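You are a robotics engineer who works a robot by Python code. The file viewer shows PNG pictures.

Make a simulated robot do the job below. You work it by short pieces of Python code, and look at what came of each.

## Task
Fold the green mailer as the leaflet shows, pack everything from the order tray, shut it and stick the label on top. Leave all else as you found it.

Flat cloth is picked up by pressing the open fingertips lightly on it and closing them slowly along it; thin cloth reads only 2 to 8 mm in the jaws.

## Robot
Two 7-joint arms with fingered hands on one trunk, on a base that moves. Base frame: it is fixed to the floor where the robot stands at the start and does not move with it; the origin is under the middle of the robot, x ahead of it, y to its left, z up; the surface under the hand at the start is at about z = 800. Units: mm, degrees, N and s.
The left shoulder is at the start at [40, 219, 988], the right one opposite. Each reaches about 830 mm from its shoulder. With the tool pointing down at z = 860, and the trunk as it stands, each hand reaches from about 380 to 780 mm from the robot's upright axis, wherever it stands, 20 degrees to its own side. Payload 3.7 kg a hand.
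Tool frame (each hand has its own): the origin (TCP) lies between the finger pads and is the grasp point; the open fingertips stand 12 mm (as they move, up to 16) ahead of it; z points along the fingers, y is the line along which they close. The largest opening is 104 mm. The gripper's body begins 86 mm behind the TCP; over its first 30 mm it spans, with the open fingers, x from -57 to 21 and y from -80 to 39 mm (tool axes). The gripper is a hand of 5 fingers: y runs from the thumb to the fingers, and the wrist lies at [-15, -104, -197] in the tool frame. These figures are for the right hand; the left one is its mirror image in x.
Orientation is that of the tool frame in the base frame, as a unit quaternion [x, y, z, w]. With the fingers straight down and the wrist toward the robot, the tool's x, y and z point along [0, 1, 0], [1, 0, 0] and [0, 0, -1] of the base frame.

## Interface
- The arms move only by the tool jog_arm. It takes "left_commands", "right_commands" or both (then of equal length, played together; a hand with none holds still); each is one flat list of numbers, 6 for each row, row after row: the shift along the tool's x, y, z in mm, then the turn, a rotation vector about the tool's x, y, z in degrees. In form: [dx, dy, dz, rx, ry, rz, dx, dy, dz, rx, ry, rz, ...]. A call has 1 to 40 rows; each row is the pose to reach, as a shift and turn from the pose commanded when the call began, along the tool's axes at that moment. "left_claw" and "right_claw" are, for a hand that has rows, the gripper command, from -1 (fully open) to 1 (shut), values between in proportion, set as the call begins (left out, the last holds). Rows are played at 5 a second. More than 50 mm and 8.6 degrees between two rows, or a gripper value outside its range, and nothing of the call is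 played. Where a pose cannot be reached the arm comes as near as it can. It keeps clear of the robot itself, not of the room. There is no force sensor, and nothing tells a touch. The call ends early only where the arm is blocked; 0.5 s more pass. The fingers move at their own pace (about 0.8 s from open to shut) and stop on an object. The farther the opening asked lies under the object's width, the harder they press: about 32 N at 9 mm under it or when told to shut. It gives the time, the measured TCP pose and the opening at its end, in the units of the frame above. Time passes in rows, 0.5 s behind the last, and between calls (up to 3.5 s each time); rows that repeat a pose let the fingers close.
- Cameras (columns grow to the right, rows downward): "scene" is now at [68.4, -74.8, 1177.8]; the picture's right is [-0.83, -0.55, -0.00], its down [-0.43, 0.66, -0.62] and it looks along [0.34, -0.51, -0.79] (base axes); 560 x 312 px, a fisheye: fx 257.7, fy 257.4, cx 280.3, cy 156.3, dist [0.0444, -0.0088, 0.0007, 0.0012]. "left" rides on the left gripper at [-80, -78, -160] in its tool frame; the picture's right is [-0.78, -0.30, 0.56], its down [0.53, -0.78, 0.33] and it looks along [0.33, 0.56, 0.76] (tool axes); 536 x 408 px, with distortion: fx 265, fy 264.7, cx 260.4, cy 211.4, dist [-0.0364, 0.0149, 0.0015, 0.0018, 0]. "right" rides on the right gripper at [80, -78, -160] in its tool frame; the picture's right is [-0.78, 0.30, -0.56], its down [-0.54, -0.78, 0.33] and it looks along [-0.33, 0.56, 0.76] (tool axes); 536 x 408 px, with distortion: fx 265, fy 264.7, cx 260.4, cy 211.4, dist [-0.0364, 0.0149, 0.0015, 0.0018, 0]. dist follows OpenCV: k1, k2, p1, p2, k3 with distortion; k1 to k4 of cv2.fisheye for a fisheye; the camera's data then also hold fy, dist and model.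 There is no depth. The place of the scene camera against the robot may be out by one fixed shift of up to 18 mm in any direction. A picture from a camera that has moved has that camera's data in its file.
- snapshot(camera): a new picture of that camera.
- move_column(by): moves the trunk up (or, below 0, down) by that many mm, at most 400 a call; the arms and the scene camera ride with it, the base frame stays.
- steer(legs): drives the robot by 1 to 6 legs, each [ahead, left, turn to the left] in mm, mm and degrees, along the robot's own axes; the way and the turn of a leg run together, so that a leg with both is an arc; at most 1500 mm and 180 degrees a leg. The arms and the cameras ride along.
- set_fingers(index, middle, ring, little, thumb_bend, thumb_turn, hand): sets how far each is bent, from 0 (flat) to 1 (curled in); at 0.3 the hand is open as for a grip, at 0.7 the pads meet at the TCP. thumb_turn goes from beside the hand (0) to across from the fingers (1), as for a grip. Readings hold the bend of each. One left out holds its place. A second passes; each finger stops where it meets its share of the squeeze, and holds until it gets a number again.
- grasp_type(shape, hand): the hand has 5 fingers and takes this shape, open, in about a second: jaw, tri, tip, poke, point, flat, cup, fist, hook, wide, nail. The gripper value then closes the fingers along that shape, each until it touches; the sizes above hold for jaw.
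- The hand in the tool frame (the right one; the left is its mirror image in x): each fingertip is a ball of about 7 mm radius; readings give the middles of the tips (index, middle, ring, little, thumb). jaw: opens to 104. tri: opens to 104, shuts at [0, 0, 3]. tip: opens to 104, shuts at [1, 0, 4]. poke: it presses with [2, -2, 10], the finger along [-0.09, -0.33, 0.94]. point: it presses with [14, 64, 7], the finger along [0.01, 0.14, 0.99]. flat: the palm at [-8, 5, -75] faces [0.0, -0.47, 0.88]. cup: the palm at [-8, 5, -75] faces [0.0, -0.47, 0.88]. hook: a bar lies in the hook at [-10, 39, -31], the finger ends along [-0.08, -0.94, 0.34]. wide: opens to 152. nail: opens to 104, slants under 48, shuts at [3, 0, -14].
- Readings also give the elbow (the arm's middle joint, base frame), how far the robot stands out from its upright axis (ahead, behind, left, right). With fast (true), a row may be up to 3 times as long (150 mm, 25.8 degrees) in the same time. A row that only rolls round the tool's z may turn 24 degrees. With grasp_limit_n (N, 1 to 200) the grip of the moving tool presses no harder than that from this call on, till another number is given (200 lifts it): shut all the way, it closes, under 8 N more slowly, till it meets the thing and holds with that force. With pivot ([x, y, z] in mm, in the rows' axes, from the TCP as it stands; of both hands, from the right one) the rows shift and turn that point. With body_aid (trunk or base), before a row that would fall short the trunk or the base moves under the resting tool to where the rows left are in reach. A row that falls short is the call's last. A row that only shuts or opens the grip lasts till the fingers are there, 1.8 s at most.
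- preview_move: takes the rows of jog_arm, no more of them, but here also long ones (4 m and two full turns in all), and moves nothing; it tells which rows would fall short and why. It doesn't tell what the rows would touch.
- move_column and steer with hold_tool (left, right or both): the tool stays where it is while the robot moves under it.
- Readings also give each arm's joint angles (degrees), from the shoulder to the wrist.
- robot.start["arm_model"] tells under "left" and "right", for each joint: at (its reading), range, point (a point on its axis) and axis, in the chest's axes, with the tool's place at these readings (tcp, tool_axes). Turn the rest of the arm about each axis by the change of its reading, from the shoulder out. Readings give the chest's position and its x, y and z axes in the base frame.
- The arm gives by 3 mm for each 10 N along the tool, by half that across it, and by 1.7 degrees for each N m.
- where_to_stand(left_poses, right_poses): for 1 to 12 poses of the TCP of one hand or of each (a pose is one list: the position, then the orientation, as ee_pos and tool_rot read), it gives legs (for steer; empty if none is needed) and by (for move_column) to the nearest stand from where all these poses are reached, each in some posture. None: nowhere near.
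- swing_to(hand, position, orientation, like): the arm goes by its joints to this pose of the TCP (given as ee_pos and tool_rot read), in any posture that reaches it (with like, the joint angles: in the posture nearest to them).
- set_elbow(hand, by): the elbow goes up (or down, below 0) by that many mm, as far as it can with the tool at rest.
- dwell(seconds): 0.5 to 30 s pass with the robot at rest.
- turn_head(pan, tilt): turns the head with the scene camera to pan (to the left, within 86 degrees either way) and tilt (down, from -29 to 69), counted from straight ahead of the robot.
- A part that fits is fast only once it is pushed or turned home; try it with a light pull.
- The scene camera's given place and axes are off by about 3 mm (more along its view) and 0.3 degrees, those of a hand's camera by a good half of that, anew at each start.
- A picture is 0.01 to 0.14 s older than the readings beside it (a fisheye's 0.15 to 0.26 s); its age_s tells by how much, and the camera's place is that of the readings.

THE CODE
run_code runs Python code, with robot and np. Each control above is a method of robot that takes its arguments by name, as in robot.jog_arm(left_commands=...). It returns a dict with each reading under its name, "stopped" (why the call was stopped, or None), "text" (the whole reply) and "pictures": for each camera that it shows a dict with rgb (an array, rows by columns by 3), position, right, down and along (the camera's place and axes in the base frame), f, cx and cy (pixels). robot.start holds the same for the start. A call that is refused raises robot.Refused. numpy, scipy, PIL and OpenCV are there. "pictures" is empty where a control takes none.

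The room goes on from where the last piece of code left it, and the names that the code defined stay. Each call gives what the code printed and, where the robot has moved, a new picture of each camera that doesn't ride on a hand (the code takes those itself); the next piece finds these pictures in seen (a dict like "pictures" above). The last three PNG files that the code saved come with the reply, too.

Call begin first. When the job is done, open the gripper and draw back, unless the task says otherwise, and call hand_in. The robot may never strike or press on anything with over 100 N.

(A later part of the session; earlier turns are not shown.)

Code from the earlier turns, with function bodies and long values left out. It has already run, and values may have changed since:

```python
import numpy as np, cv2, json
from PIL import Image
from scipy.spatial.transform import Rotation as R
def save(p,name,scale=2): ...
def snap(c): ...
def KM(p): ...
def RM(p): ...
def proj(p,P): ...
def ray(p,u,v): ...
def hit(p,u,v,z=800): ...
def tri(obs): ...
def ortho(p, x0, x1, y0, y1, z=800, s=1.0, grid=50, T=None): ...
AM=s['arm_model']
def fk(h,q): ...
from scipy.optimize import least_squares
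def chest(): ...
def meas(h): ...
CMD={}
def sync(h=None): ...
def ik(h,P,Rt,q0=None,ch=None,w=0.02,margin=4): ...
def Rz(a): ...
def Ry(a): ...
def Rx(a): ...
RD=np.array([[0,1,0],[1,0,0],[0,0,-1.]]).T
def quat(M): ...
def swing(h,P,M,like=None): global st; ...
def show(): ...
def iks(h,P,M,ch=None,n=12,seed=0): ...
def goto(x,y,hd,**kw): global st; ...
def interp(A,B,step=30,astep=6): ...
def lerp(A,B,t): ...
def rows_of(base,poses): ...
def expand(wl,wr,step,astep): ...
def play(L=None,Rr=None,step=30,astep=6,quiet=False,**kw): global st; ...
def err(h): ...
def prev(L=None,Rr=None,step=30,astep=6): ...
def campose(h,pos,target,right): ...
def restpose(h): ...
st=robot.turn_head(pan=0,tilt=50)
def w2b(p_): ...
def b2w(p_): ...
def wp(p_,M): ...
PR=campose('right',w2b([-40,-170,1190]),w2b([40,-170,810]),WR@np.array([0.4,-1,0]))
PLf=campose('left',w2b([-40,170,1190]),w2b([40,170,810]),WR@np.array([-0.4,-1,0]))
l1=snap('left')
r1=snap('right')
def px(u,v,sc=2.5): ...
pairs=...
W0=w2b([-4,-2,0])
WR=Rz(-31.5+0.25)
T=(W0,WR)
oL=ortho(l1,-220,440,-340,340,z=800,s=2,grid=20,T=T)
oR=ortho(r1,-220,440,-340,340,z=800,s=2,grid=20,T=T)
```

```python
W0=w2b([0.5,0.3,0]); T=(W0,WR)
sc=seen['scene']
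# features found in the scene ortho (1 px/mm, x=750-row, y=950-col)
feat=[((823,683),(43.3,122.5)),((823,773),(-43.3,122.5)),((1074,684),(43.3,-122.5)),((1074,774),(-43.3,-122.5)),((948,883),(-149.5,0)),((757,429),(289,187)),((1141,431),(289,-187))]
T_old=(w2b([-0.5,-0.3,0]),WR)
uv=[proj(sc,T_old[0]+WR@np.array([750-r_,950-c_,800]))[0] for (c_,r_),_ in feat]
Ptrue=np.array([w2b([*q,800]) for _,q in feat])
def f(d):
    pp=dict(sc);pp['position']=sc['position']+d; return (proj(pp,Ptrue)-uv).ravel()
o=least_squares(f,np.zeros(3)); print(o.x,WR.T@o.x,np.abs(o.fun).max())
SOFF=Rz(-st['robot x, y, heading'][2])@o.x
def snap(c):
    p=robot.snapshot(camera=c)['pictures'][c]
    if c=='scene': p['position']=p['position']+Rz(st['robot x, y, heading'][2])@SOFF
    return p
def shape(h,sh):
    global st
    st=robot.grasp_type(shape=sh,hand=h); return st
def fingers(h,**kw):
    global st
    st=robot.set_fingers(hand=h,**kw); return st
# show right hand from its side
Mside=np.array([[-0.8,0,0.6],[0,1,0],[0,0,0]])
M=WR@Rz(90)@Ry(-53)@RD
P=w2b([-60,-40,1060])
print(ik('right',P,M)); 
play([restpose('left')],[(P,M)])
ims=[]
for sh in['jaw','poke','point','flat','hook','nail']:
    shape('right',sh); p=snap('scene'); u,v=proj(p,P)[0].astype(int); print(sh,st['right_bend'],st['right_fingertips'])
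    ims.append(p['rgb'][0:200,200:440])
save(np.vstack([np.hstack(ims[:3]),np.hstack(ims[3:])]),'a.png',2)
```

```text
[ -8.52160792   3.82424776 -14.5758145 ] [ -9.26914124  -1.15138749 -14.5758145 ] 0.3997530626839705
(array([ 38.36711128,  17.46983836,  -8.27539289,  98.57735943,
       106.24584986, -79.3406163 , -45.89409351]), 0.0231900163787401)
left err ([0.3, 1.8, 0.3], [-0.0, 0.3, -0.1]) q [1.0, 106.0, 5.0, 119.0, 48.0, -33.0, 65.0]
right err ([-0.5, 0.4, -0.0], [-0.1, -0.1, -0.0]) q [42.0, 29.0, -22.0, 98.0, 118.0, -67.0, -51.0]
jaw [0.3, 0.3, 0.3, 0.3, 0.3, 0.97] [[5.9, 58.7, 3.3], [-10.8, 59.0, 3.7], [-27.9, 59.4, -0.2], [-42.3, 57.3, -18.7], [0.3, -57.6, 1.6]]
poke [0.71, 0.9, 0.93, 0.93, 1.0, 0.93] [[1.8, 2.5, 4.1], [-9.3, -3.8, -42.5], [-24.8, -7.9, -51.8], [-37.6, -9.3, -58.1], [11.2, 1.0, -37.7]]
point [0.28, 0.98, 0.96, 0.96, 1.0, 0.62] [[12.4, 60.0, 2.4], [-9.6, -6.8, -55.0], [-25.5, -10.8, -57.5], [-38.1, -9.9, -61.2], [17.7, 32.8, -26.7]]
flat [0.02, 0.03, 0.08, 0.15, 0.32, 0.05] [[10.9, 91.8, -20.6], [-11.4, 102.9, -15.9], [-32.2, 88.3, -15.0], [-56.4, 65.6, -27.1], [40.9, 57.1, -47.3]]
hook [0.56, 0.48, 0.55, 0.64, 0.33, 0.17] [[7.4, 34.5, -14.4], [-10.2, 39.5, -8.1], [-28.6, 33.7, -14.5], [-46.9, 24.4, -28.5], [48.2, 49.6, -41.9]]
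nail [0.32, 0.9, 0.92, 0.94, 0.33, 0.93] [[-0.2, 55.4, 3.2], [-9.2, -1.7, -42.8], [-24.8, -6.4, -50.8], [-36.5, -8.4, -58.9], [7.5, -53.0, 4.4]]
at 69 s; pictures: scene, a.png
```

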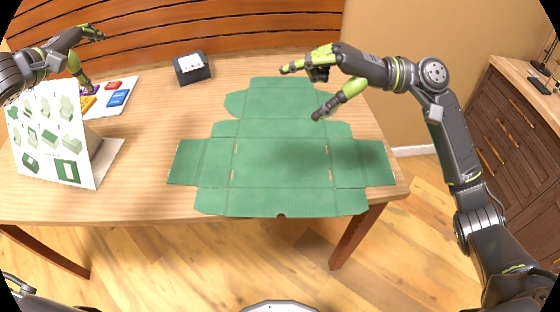

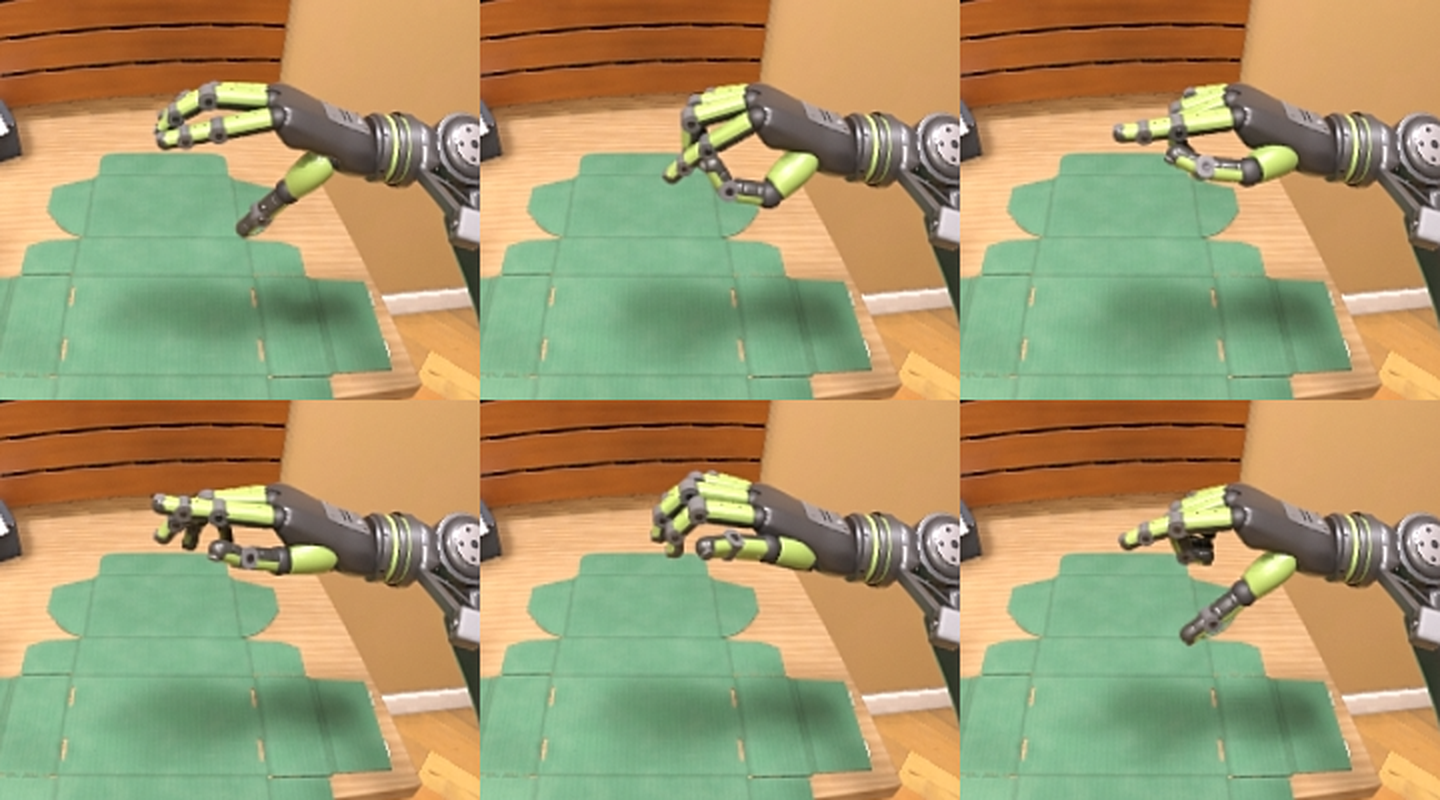

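```python
shape('right','jaw')
Mh=WR@Rz(90)@Ry(-53)@RD
# roll so that the tool's y-z plane faces the head camera
cam=snap('scene')['position']
P=w2b([-120,20,1100]); 
xdir=cam-(P+WR@np.array([0,-70,0])); xdir/=np.linalg.norm(xdir)
hd=WR@np.array([0,1.,0]); hd-=xdir*hd.dot(xdir); hd/=np.linalg.norm(hd)
upd=np.cross(xdir,hd); upd*=np.sign(upd[2])
M=np.array([xdir,0.6*hd+0.8*upd,0.8*hd-0.6*upd]).T; print(np.linalg.det(M),ik('right',P,M))
play(Rr=[(P,M)])
def toolview(p,h,x=0,s=3):
    P_,M_=meas(h); 
    # picture: right = -z (toward wrist), up = +y
    Y,Z=np.meshgrid(130-np.arange(260*s)/s,40-np.arange(280*s)/s,indexing='ij')
    Q=np.stack([np.full_like(Y,x),Y,Z],-1).reshape(-1,3)@M_.T+P_
    uv=proj(p,Q).reshape(*Y.shape,2).astype(np.float32); im=cv2.remap(p['rgb'],uv[...,0],uv[...,1],cv2.INTER_CUBIC)
    for y in range(-120,130,20): cv2.line(im,(0,(130-y)*s),(2000,(130-y)*s),(0,0,255),1); cv2.putText(im,str(y),(0,(130-y)*s),0,0.4,(255,0,0),1)
    for z in range(-220,40,20): cv2.line(im,((40-z)*s,0),((40-z)*s,2000),(0,0,255),1); cv2.putText(im,str(z),((40-z)*s,12),0,0.4,(255,0,0),1)
    return im
v=[toolview(snap('scene'),'right',5)]
for b in[0,0.15,0.3,0.45,0.6,0.7,0.85,1]:
    fingers('right',index=b,middle=b,ring=b,little=b,thumb_bend=0,thumb_turn=1 if b<0.5 else 0); print(b,st['right_bend'],st['right_fingertips'])
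    if b in(0,0.7): v.append(toolview(snap('scene'),'right',5))
shape('right','point'); v.append(toolview(snap('scene'),'right',5))
save(np.hstack(v[:2]),'a.png',1);save(np.hstack(v[2:]),'b.png',1)
```

```text
1.0000000000000002 (array([ 45.7420463 ,  31.81654738, -30.00367579, 115.48613137,
       101.4062615 , -52.54415397,   7.26165269]), 0.020983951804669523)
right err ([-0.6, 2.5, 0.4], [0.1, 0.2, 0.1]) q [49.0, 35.0, -35.0, 116.0, 104.0, -48.0, 7.0]
0 [0.06, 0.05, 0.0, 0.12, 0.02, 0.94] [[11.3, 90.9, -18.6], [-9.8, 100.2, -13.9], [-31.8, 98.2, -23.0], [-50.2, 68.3, -27.9], [1.8, -78.0, -7.4]]
0.15 [0.15, 0.15, 0.15, 0.14, 0.02, 0.94] [[8.0, 78.1, -8.7], [-11.2, 84.9, -2.5], [-30.8, 79.4, -8.5], [-47.5, 67.8, -27.0], [1.8, -78.0, -7.4]]
0.3 [0.32, 0.3, 0.3, 0.3, 0.01, 0.94] [[5.7, 57.8, 3.3], [-11.1, 59.0, 4.9], [-27.4, 60.2, -0.7], [-42.8, 57.9, -19.5], [1.8, -78.0, -7.4]]
0.45 [0.45, 0.45, 0.45, 0.45, 0.01, 0.94] [[6.3, 38.4, 3.8], [-10.6, 40.2, 4.0], [-27.0, 40.8, 0.3], [-41.2, 41.8, -11.8], [1.8, -78.0, -7.4]]
0.6 [0.6, 0.6, 0.59, 0.46, 0.04, 0.58] [[6.3, 20.1, 4.3], [-11.5, 19.5, 4.3], [-28.4, 20.3, 1.0], [-46.8, 38.7, -10.8], [62.1, -75.4, -23.2]]
0.7 [0.69, 0.7, 0.7, 0.56, 0.02, 0.14] [[5.6, 7.3, 4.2], [-10.6, 7.8, 4.0], [-28.5, 7.6, -0.4], [-49.2, 22.8, -8.7], [103.0, -54.2, -71.8]]
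0.85 [0.78, 0.83, 0.82, 0.7, 0.0, 0.01] [[4.7, -10.3, -9.4], [-10.4, -13.1, -21.9], [-23.5, -15.2, -24.5], [-40.7, 6.2, -10.4], [106.6, -46.3, -89.8]]
1 [0.89, 0.97, 0.96, 0.78, 0.0, 0.01] [[3.7, -18.3, -34.6], [-10.1, -12.6, -52.4], [-23.3, -16.9, -54.8], [-39.3, -14.3, -20.1], [106.6, -46.3, -89.8]]
at 85 s; pictures: scene, a.png, b.png
```

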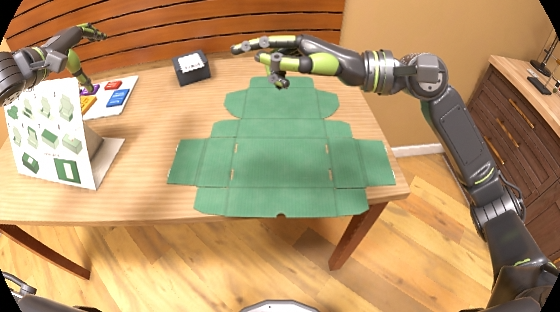

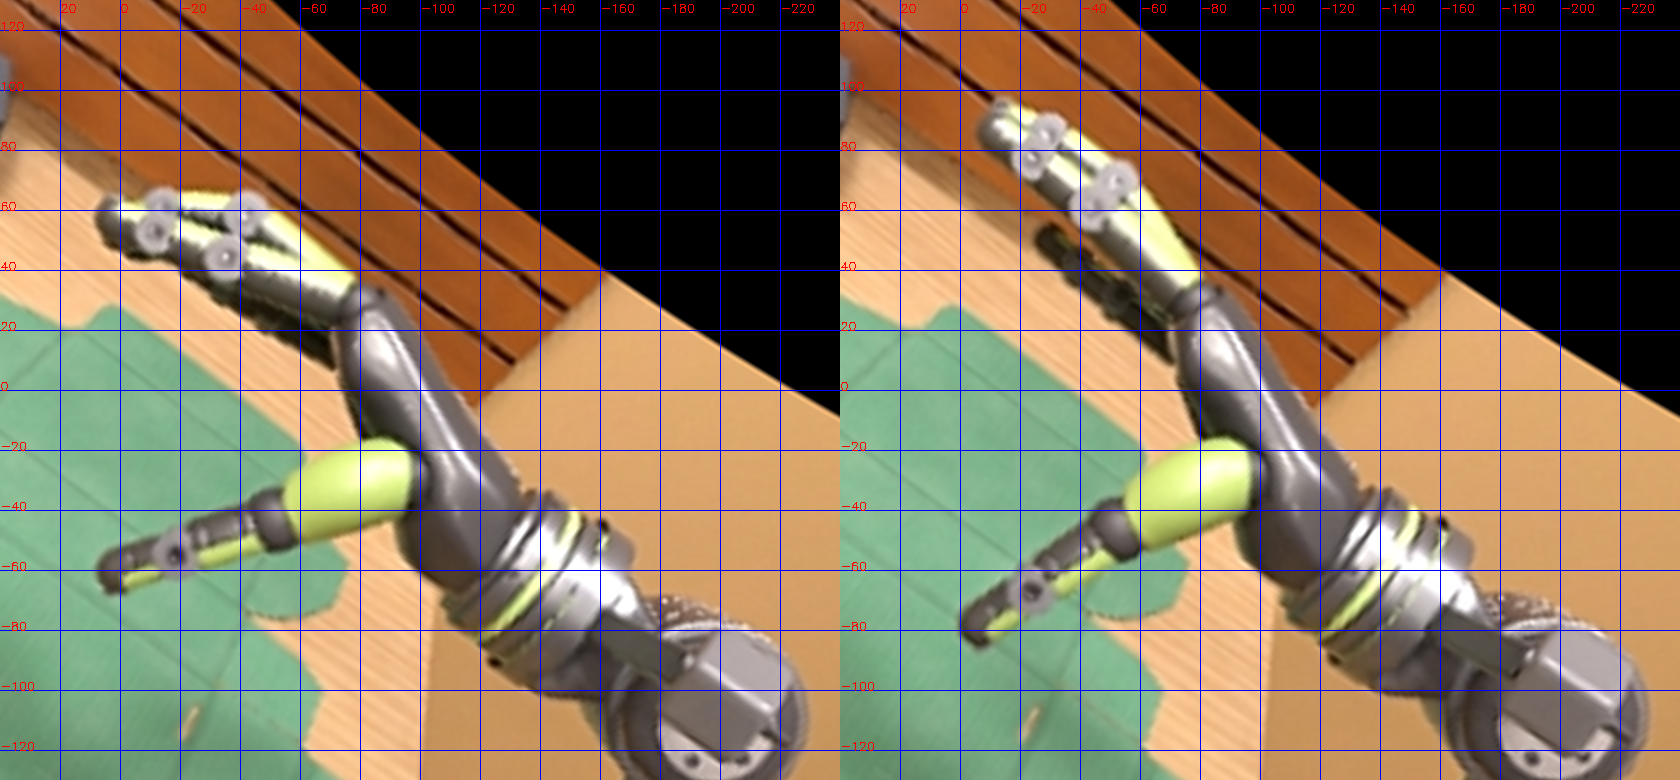

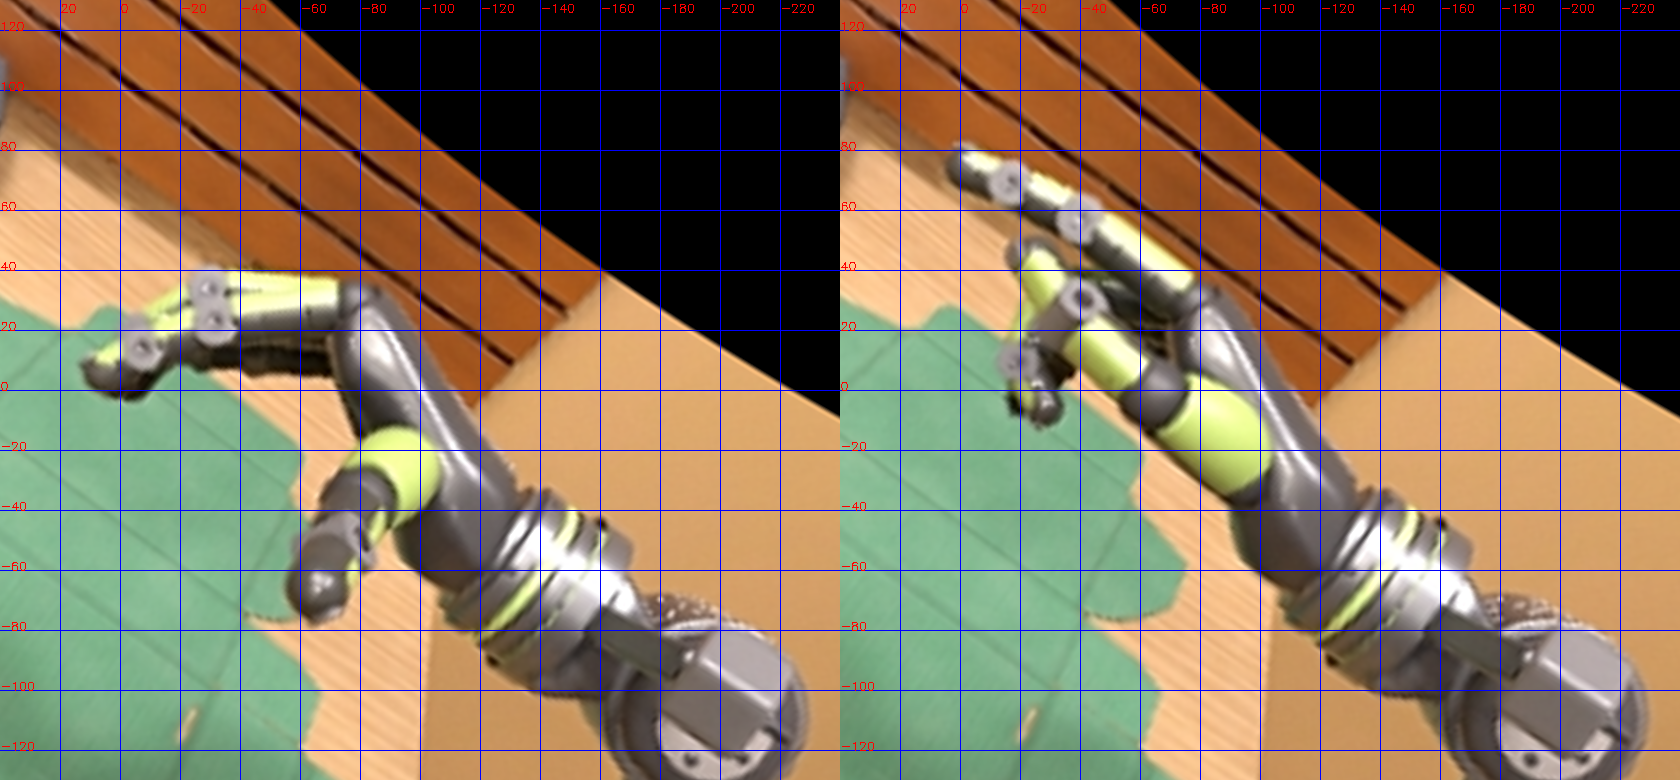

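```python
def ori(hd,pitch=0,roll=0): return Rz(hd)@Rx(roll)@Ry(-pitch)@RD
def tp(Pw,M,tip=(0,0,0)):
    return wp(np.array(Pw,float)-M@np.array(tip,float),M)
def dwell(t=0.5):
    global st
    st=robot.dwell(seconds=t)
def tipsw(h):
    P,M=meas(h); return np.array([b2w(P+M@np.array(t)) for t in st[h+'_fingertips']]).round(1)
def claw(h,v,n=2,**kw):
    return play(*(([CMD[h]]*n,None) if h=='left' else (None,[CMD[h]]*n)),quiet=True,**{h+'_claw':v},**kw)
def qchk(h,poses,q0=None):
    q=q0
    for P,M in poses:
        q,e=ik(h,P,M,q0=q); print(h,b2w(P).round(),q.round(),round(e,1))
shape('right','flat')
ML=ori(-75,0)
Mr=ori(45,53)
TIPF=(-11,102,-16)
play([tp([25,50,900],ML)],[tp([-230,-170,950],Mr,TIPF)],left_claw=1)
prev([tp([25,50,830],ML)],[tp([-190,-120,780],Mr,TIPF)])
print(st['right_fingertips'])
```

```text
left err ([19.1, 36.6, 24.9], [-3.9, -1.6, 8.6]) q [-66.0, 147.0, 50.0, 91.0, -43.0, 28.0, 141.0]
right err ([19.0, 8.7, 19.3], [2.1, 1.7, 2.8]) q [-52.0, 23.0, 24.0, 136.0, 123.0, -46.0, -89.0]
left hand would fall short: row 1, 2, 3, 4, 5, 6, 7 (row 1: joint 1, 2 at its end (1 is at the shoulder); short by 9.0 mm and 0.0 degrees; another posture of the arm reaches the last pose; with body_aid the robot looks for a place from which the rows are in reach)
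left fingertips at the last pose, as now bent (base frame): [[330.0, -275.0, 851.0], [349.0, -278.0, 853.0], [365.0, -282.0, 857.0], [380.0, -285.0, 869.0], [339.0, -271.0, 853.0]]
right fingertips at the last pose, as now bent (base frame): [[46.0, -304.0, 794.0], [60.0, -323.0, 802.0], [58.0, -345.0, 797.0], [42.0, -374.0, 786.0], [-5.0, -287.0, 781.0]]
[[11.5, 93.5, -20.7], [-10.8, 105.5, -19.5], [-32.6, 98.1, -24.0], [-54.5, 76.4, -36.7], [41.1, 55.5, -47.4]]
at 90 s; pictures: scene
```

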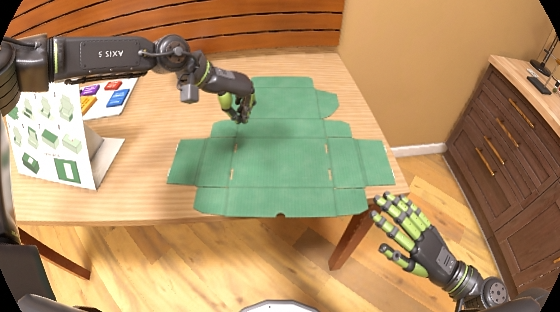

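```python
print(st['text'][:900]); print([k for k in st])
sync()
def posts(h,P,M,n=14):
    seenq=[]
    for q in iks(h,P,M,n=n):
        rg=np.array(AM[h]['range']); mg=np.minimum(q-rg[:,0],rg[:,1]-q).min(); c,C=chest()
        seenq.append((mg,q,b2w(c+C@fk(h,q)[2][3])))
    for mg,q,e in sorted(seenq,key=lambda x:-x[0])[:6]: print(h,round(mg),q.round(),'elbow',e.round())
posts('left',*tp([25,50,830],ML))
posts('right',*tp([-140,-90,785],Mr,TIPF))
```

```text
t: 90.0
left_ee_pos: [337.5, -268.2, 924.9]
left_tool_rot: [0.997, -0.067, 0.019, 0.032]
left_width: 0.2
left_shape: jaw
left_bend: [0.71, 0.71, 0.71, 0.71, 0.71, 1.0]
left_fingertips: [[-8.3, 2.9, 4.2], [11.0, 1.7, 3.1], [26.9, 4.7, -0.8], [42.8, 6.0, -11.7], [-0.1, -3.0, 1.8]]
left_joint angles: [-65.7, 147.2, 49.9, 91.2, -43.4, 28.0, 140.7]
left_elbow: [281.1, 105.8, 1235.3]
left hand out of reach, approached as far as the arm can: row 13 (row 13: joint 1, 2 at its end (1 is at the shoulder); short by 18.0 mm and 4.0 degrees)
right_ee_pos: [-44.5, -352.8, 878.2]
right_tool_rot: [0.545, 0.715, 0.362, 0.246]
right_width: 0.0
right_shape: flat
right_bend: [0.01, 0.0, 0.0, 0.0, 0.71, 0.0]
right_fingertips: [[11.5, 93.5, -20.7], [-10.8, 105.5, -19.5], [-32.6, 98.1, -24.0], [-54.5, 76.4, -36.7], [41.1, 55.5, -47.4]]
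right_joint angles: [-52.4, 23.1, 23.9, 136.1, 122.9, -46.2, -89.0]
right_e
['stopped', 'text', 't', 'left_ee_pos', 'left_tool_rot', 'left_width', 'left_shape', 'left_bend', 'left_fingertips', 'left_joint angles', 'left_elbow', 'left hand out of reach, approached as far as the arm can', 'right_ee_pos', 'right_tool_rot', 'right_width', 'right_shape', 'right_bend', 'right_fingertips', 'right_joint angles', 'right_elbow', "left joints allow a turn about the tool's z of", "right joints allow a turn about the tool's z of", 'trunk travel left (down, up)', 'robot x, y, heading', 'stands out', 'chest position', 'chest axes', 'head pan, tilt', 'pictures']
left 33 [ 49.  15. -37.  77.  63. -82. -40.] elbow [-231.  295.  941.]
left 32 [  48.   14.  -35.   77. -119.   83.  139.] elbow [-232.  289.  937.]
left 31 [  88.   28. -107.   77.  -64.   41.  141.] elbow [-185.  354. 1115.]
left 31 [ 47.  13. -33.  77.  60. -84. -41.] elbow [-234.  284.  933.]
left 28 [  55.   22.  -51.   77. -106.   73.  144.] elbow [-219.  326.  972.]
left 28 [ 80.  29. -94.  77. -76.  47. 144.] elbow [-191.  359. 1082.]
right 47 [-12.  46. -45.  97.  23.  34.   2.] elbow [-503. -437.  907.]
right 47 [ -9.  48. -50.  97.  29.  35.  -2.] elbow [-491. -443.  912.]
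right 43 [-23.  34. -23.  97. -15.  33.  32.] elbow [-556. -388.  880.]
right 39 [-27.  22.  -9.  97. -43.  40.  53.] elbow [-586. -331.  860.]
right 39 [-27.  20.  -7.  97. -46.  41.  54.] elbow [-588. -324.  858.]
right 39 [  33.   54. -108.   97.   71.   57.  -27.] elbow [-367. -460.  960.]
at 90 s; pictures: none, as the robot has not moved
```

```python
def play(L=None,Rr=None,step=30,astep=6,quiet=False,check=True,**kw):
    global st
    out=expand(L,Rr,step,astep); n=len(next(iter(out.values())))
    if check:
        idx=np.unique(np.linspace(0,n-1,min(n,40)).round().astype(int))
        o=robot.preview_move(**{k+'_commands':rows_of(CMD[k],[v[i] for i in idx]) for k,v in out.items()})
        if 'every row is in reach' not in o['text']:
            raise RuntimeError('PREVIEW: '+'\n'.join(x for x in o['text'].split('\n') if 'fingertips' not in x))
    for i in range(0,n,40):
        a={k+'_commands':rows_of(CMD[k],v[i:i+40]) for k,v in out.items()}
        st=robot.jog_arm(**a,**kw)
        for k,v in out.items(): CMD[k]=v[i:i+40][-1]
        bad=[k+': '+str(st[k]) for k in st if 'reach' in k or 'short' in k or 'block' in k]
        if st['stopped'] or bad:
            for k in out: print(k,'err',err(k)); sync(k)
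            raise RuntimeError('STOPPED %s %s'%(st['stopped'],bad))
    if not quiet:
        for k in out: print(k,'err',err(k),'q',np.round(st[k+'_joint angles']).astype(int).tolist())
    return True
def rel(h,d,Rw=None):
    P,M=CMD[h]; return (P+WR@np.array(d,float), M if Rw is None else WR@Rw@WR.T@M)
def one(h,poses,**kw): return play(poses,None,**kw) if h=='left' else play(None,poses,**kw)
def swingq(h,pose,q0):
    q,e=ik(h,*pose,q0=q0); 
    if e>1: print('ik err',e)
    swing(h,*pose,like=q); CMD[h]=pose if np.linalg.norm(meas(h)[0]-pose[0])<4 else meas(h)
    print(h,'swung',err(h),np.round(st[h+'_joint angles']).astype(int).tolist())
one('left',[rel('left',[-30,60,110])],check=False)
swingq('left',tp([0,100,1000],ML),[70,25,-65,85,85,-62,-38])
swingq('right',tp([-190,-170,900],Mr,TIPF),[-9,60,-50,110,29,35,-2])
```

```text
left err ([-1.2, -1.3, 0.3], [0.0, 0.0, 0.0]) q [-52, 135, 52, 96, -42, 43, 142]
left swung ([0.5, -0.6, 1.1], [0.2, -0.0, 0.0]) [78, 35, -58, 88, 94, -80, -26]
right swung ([0.1, -0.6, -0.8], [0.0, 0.1, -0.0]) [-22, 80, -46, 121, 52, 47, -15]
at 100 s; pictures: scene
```

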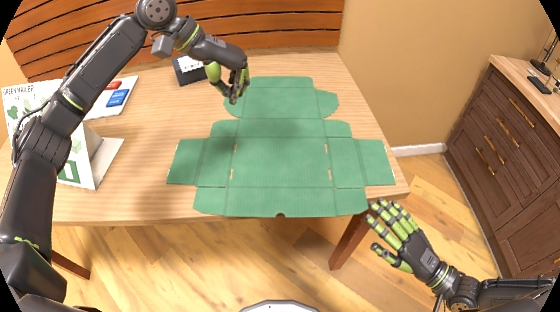

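```python
play([tp([30,40,830],ML)],[tp([-200,-150,780],Mr,TIPF)])
for z in[820,816,814,812,810,808]:
    one('left',[tp([30,40,z],ML)],quiet=True); print(z,err('left'),tipsw('left')[:,2])
print(tipsw('right'))
```

```text
left err ([0.5, -1.1, 0.1], [0.2, 0.1, 0.2]) q [64, 24, -66, 75, 84, -64, -34]
right err ([0.3, -0.3, 1.2], [0.0, -0.1, 0.1]) q [-14, 58, -54, 97, 35, 49, -7]
820 ([-0.2, -1.0, -0.0], [0.1, -0.1, 0.0]) [817.  817.  820.8 831.8 819.6]
816 ([0.8, -0.9, 1.0], [0.2, 0.1, 0.2]) [814.  814.  817.7 828.6 816.6]
814 ([1.4, 0.5, 1.2], [0.1, -0.0, 0.2]) [812.2 812.2 816.  826.9 814.8]
812 ([1.3, 0.5, 2.7], [-0.0, -0.3, 0.2]) [811.7 811.7 815.7 826.6 814.3]
810 ([-0.2, -1.0, 4.4], [-0.0, -0.2, 0.2]) [811.4 811.4 815.3 826.3 814. ]
808 ([-0.2, -1.0, 6.4], [-0.2, -0.3, 0.2]) [811.4 811.5 815.4 826.4 814. ]
[[-222.8 -139.8  776.2]
 [-201.  -149.7  785.4]
 [-191.3 -170.8  782.2]
 [-192.2 -202.7  772.4]
 [-274.7 -150.1  762.1]]
at 106 s; pictures: scene
```

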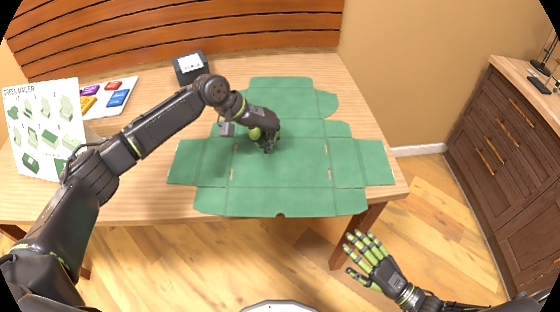

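```python
one('left',[tp([30,40,811],ML)],quiet=True)
TIPR=(-32.6,98,-24)
ZH=803
def arc(hx,th,r,off=8.5,sg=-1):
    t=np.radians(th); return hx+sg*(r*np.cos(t)+off*np.sin(t)), ZH+r*np.sin(t)-off*np.cos(t)
def fw(th,r=58,y=-88):
    x,z=arc(-82,th,r); return tp([x,y,z],ori(40,53-15*min(max(th,0),90)/90),TIPR)
one('right',[tp([-180,-110,778],ori(40,53),TIPR),tp([-142,-88,780],ori(40,53),TIPR)],step=15)
print(tipsw('right'))
one('right',[fw(t) for t in range(0,46,5)],step=8)
pa=snap('scene')
one('right',[fw(t) for t in range(50,91,5)],step=8)
pb=snap('scene'); pl=snap('left')
def crop(p,Pw,w=240,h=160):
    u,v=proj(p,w2b(Pw))[0]; H,Wd=p['rgb'].shape[:2]
    u=int(np.clip(u-w/2,0,Wd-w));v=int(np.clip(v-h/2,0,H-h)); return p['rgb'][v:v+h,u:u+w]
save(np.hstack([crop(pa,[0,0,820]),crop(pb,[0,0,820])]),'a.png',3); save(pl,'b.png',2)
```

```text
right err ([-0.1, -0.4, -0.8], [0.2, 0.2, 0.1]) q [-11, 44, -52, 99, 41, 34, -18]
[[-169.2  -54.3  774.3]
 [-149.3  -66.4  782.3]
 [-141.4  -88.3  779. ]
 [-145.  -120.   769.4]
 [-222.9  -60.5  759.5]]
right err ([-2.9, 1.9, -0.5], [-0.1, -0.0, 0.2]) q [-23, 45, -33, 119, 53, 10, -31]
right err ([-2.2, 0.7, -1.1], [-0.1, -0.3, 0.3]) q [-24, 33, -15, 127, 52, -20, -31]
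at 114 s; pictures: scene, a.png, b.png
```

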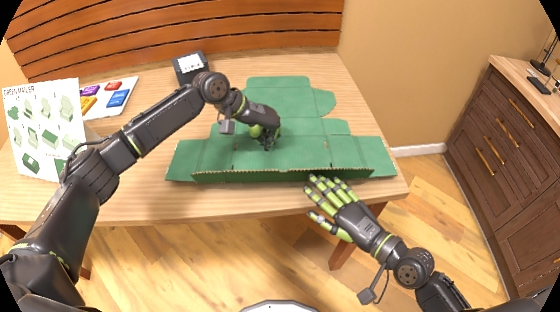

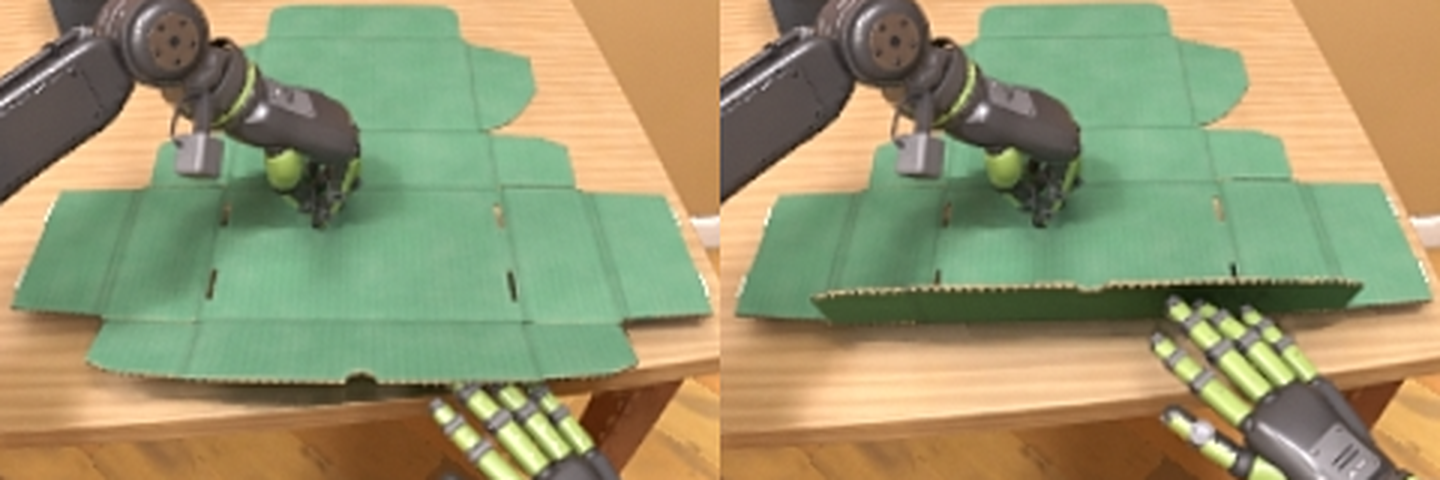

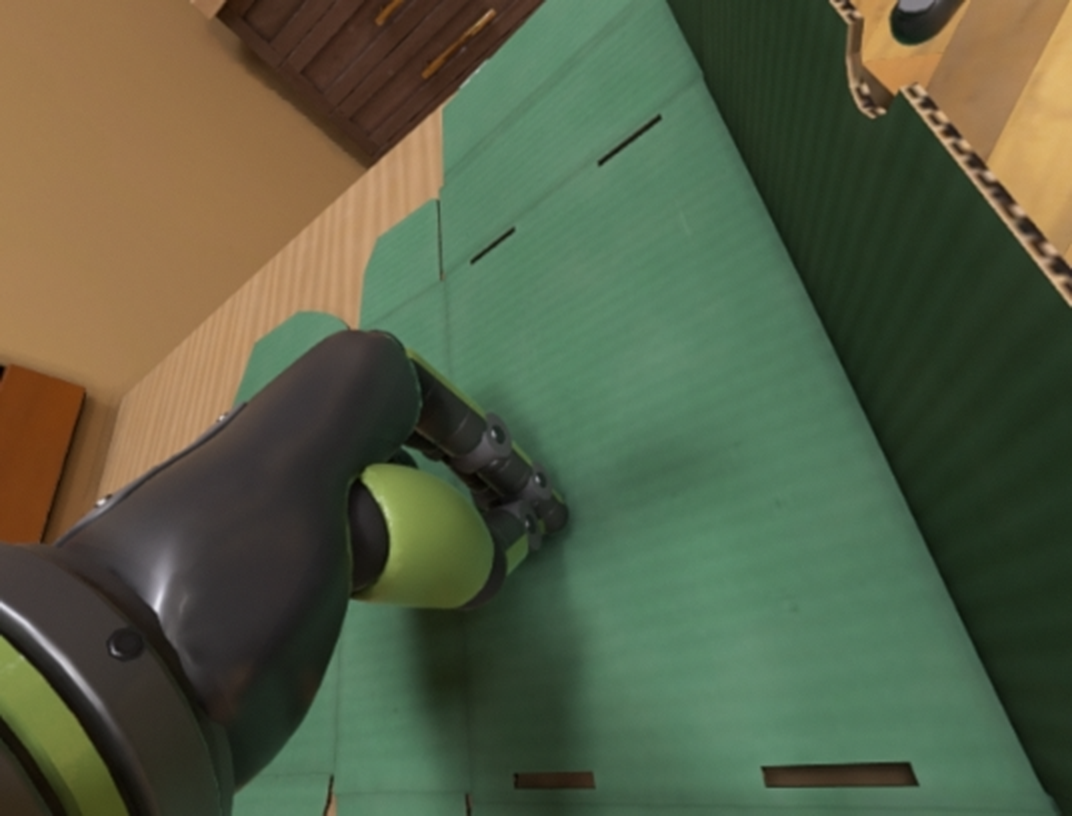

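```python
def mir(poly): return [(x,-y) for x,y in poly]
def mirx(poly): return [(-x,y) for x,y in poly]
ear=[(85,126),(85,203),(142,203),(154,180),(158,126)]
dust=[(163,118),(168,135),(180,152),(200,168),(228,187),(289,187),(313,118)]
inner=[(79,215),(76,289),(-76,289),(-79,215)]
# name: parent, hinge point, hinge axis (positive angle folds up), polygon
PAN={'base':(None,None,None,[(82,128),(-82,128),(-82,-128),(82,-128)]),
'F':('base',(-82,0),(0,1),[(-82,126),(-159,126),(-159,10),(-149,0),(-159,-10),(-159,-126),(-82,-126)]),
'B':('base',(82,0),(0,-1),[(82,126),(160,126),(160,-126),(82,-126)]),
'FL':('F',(0,126),(1,0),mirx(ear)),'FR':('F',(0,-126),(-1,0),mir(mirx(ear))),
'BL':('B',(0,126),(1,0),ear),'BR':('B',(0,-126),(-1,0),mir(ear)),
'lid':('B',(160,0),(0,-1),[(160,118),(320,118),(320,-118),(160,-118)]),
'DL':('lid',(0,118),(1,0),dust),'DR':('lid',(0,-118),(-1,0),mir(dust)),
'T':('lid',(320,0),(0,-1),[(320,113),(375,113),(387,108),(392,96),(392,-96),(387,-108),(375,-113),(320,-113)]),
'SL':('base',(0,128),(1,0),[(82,128),(82,208),(-82,208),(-82,128)]),'SR':('base',(0,-128),(-1,0),mir([(82,128),(82,208),(-82,208),(-82,128)])),
'PL':('SL',(0,208),(1,0),[(79,208),(79,215),(-79,215),(-79,208)]),'PR':('SR',(0,-208),(-1,0),mir([(79,208),(79,215),(-79,215),(-79,208)])),
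'IL':('PL',(0,215),(1,0),inner),'IR':('PR',(0,-215),(-1,0),mir(inner))}
BX=dict(x=0,y=0,z=801,yaw=0,pitch=0,roll=0,**{k:0 for k in PAN if k!='base'})
def panT(b):
    Ts={}; M=Rz(b['yaw'])@Ry(b['pitch'])@Rx(b['roll']); Ts['base']=(M,np.array([b['x'],b['y'],b['z']],float))
    for k,(par,hp,ax,_) in PAN.items():
        if par is None: continue
        Mk=R.from_rotvec(np.array([*ax,0.])*np.radians(b[k])).as_matrix(); h_=np.array([*hp,0.]); Mp,tp_=Ts[par]
        Ts[k]=(Mp@Mk,Mp@(h_-Mk@h_)+tp_)
    return Ts
def bpt(k,x,y,z=0,b=None):
    M,t=panT(b or BX)[k]; return M@np.array([x,y,z],float)+t
def overlay(p,b=None,sc=3,box=None,col=(255,0,255)):
    im=np.array(Image.fromarray(p['rgb']).resize((int(p['rgb'].shape[1]*sc),int(p['rgb'].shape[0]*sc)),Image.LANCZOS)); Ts=panT(b or BX)
    polys=[(k,v[3]) for k,v in PAN.items()]+[('base',[(sx*26,sy*120),(sx*60,sy*120),(sx*60,sy*125),(sx*26,sy*125)]) for sx in(1,-1) for sy in(1,-1)]
    for k,poly in polys:
        M,t=Ts[k]; Q=np.array([[*q,0] for q in poly+poly[:1]],float); Q=np.concatenate([np.linspace(Q[i],Q[i+1],6) for i in range(len(Q)-1)])
        uv=proj(p,(Q@M.T+t)@WR.T+W0); 
        for a,b_ in zip(uv[:-1],uv[1:]):
            if min(a.min(),b_.min())>-2000: cv2.line(im,tuple(((a+.5)*sc).astype(int).tolist()),tuple(((b_+.5)*sc).astype(int).tolist()),col,1,cv2.LINE_AA)
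    return im
def fit(obs,keys,sc=1,b=None,apply=True):
    b0=dict(b or BX)
    def f(v):
        bb=dict(b0);bb.update(zip(keys,v)); Ts=panT(bb); out=[]
        for p_,k,xy,uv in obs:
            M,t=Ts[k]; out+=list(proj(p_,w2b(M@np.array([*xy,0.][:3])+t))[0]-((np.array(uv)+.5)/sc-.5))
        return np.r_[out,0.01*(v-np.array([b0[k] for k in keys]))]
    o=least_squares(f,np.array([b0[k] for k in keys],float)); res={k:round(float(v),1) for k,v in zip(keys,o.x)}
    print(res,'res',np.abs(o.fun[:-len(keys)]).max().round(1))
    if apply: BX.update(res)
    return res
one('right',[fw(t) for t in range(85,19,-5)],step=8)
pb=snap('scene'); pl=snap('left'); pr=snap('right')
save(pb,'a.png',2.5); save(pl,'b.png',2); save(pr,'c.png',2)
```

```text
right err ([-0.5, -0.1, 0.8], [-0.1, -0.1, 0.2]) q [-16, 47, -45, 111, 48, 24, -26]
at 117 s; pictures: scene, a.png, b.png, c.png
```

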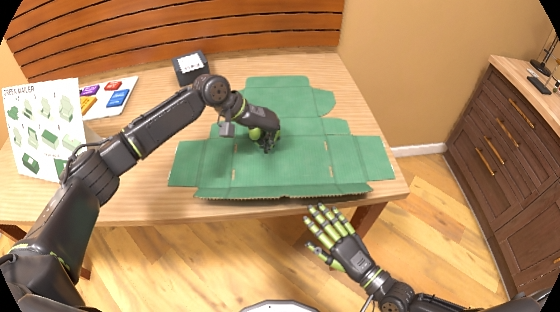

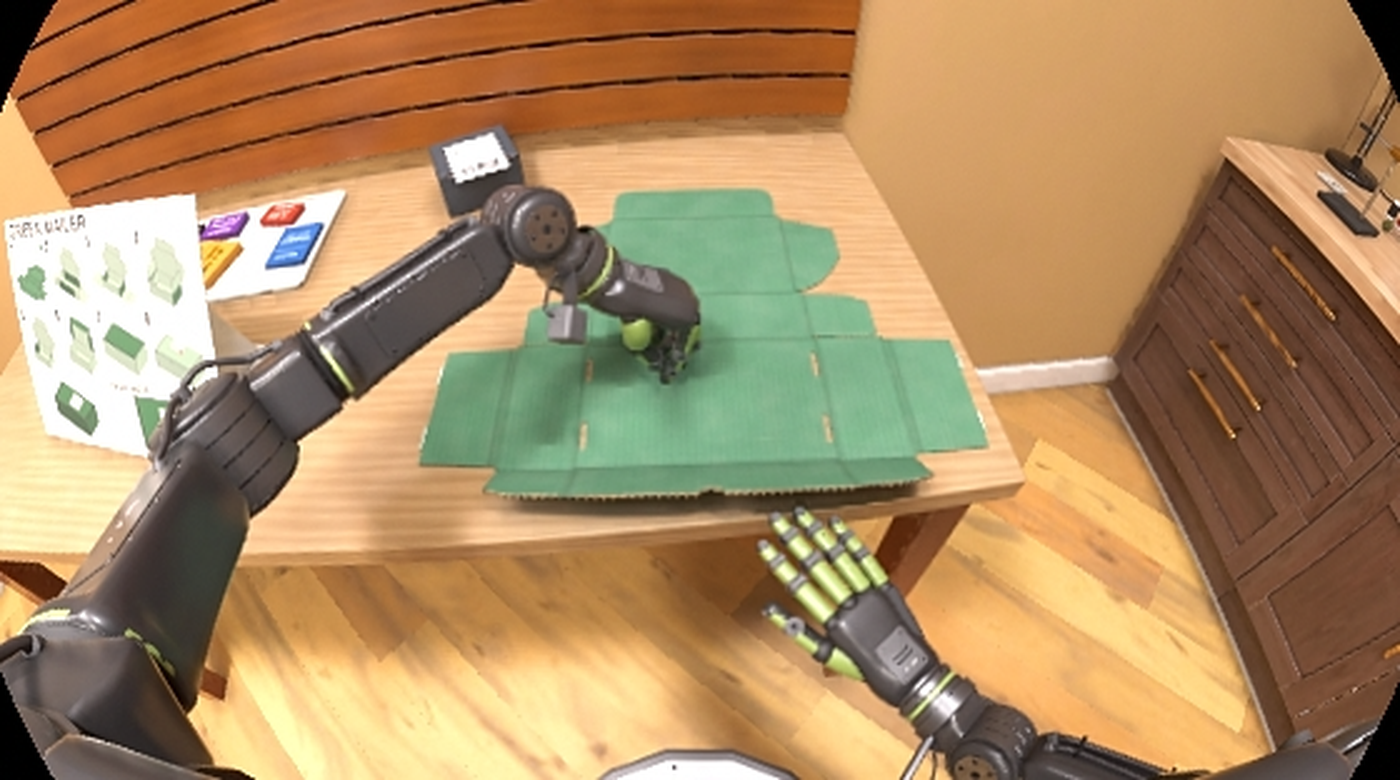

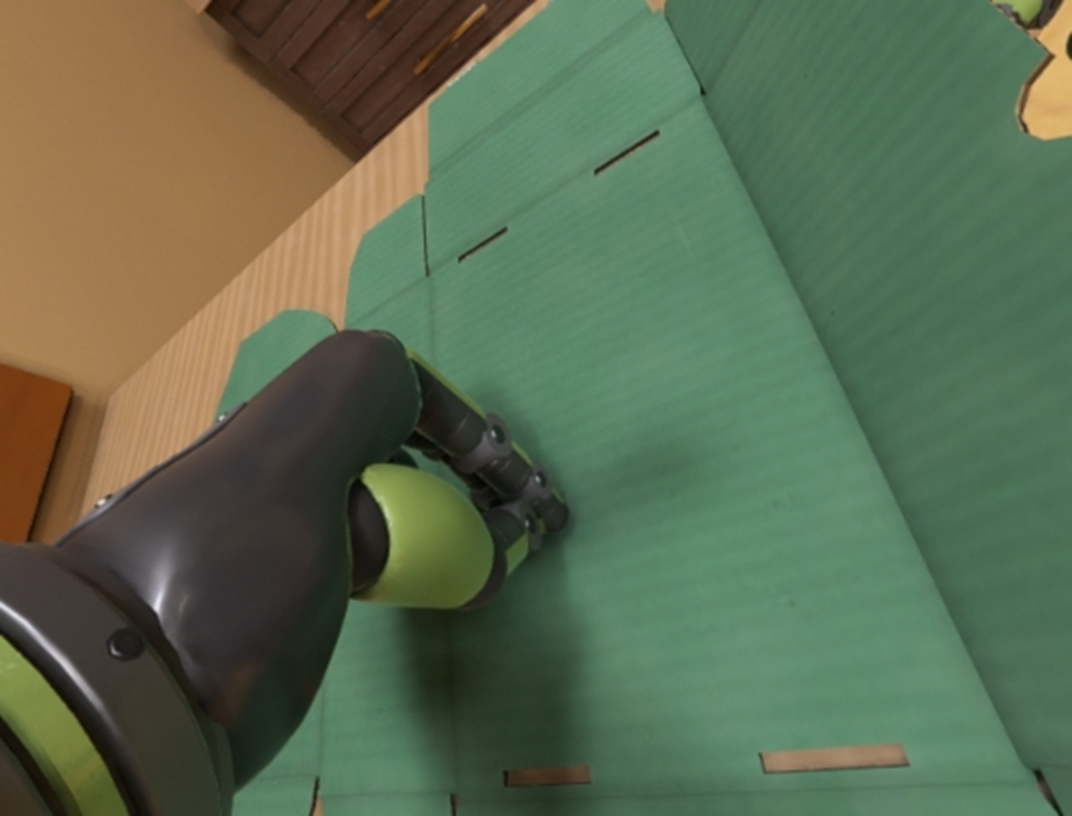

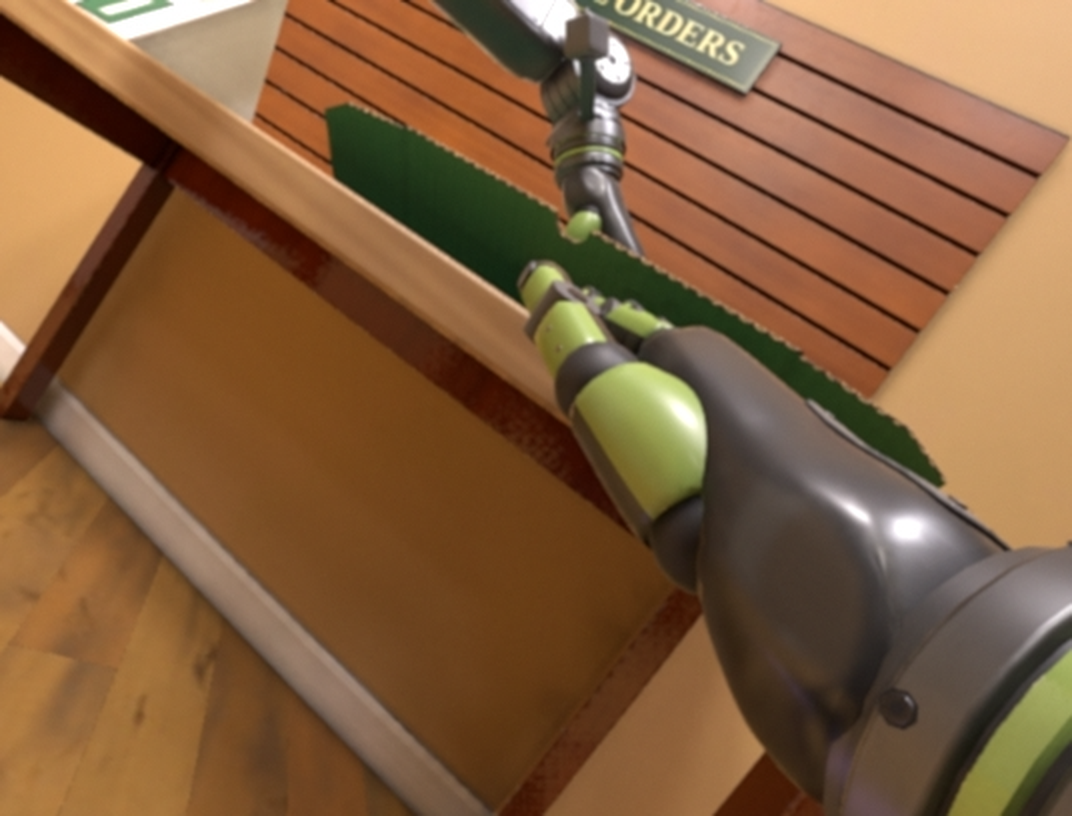

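```python
def O(p,sc,*items): return [(p,k,xy,((uv[0]+.5)/sc-.5,(uv[1]+.5)/sc-.5)) for k,xy,uv in items]
obs=O(pb,2.5,('base',(43,122.5),(589,371)),('base',(-43,122.5),(583,436)),('base',(43,-122.5),(815,364)),('base',(-43,-122.5),(827,428)),('IR',(76,-289),(948,340)),('IL',(-76,289),(420,464)),('F',(-149,0),(712,487)))
obs+=O(pl,2,('base',(43,122.5),(547,776)),('base',(-43,122.5),(833,758)),('base',(43,-122.5),(483,245)),('base',(-43,-122.5),(627,153)),('F',(-149,0),(1019,113)))
fit(obs,['x','y','z','yaw','F'])
save(overlay(pb)[150:750,400:1300],'a.png',1.5); save(overlay(pl,sc=2),'b.png',1)
```

```text
{'x': 6.4, 'y': -4.0, 'z': 800.9, 'yaw': 2.6, 'F': 42.9} res 1.6
at 117 s; pictures: a.png, b.png
```

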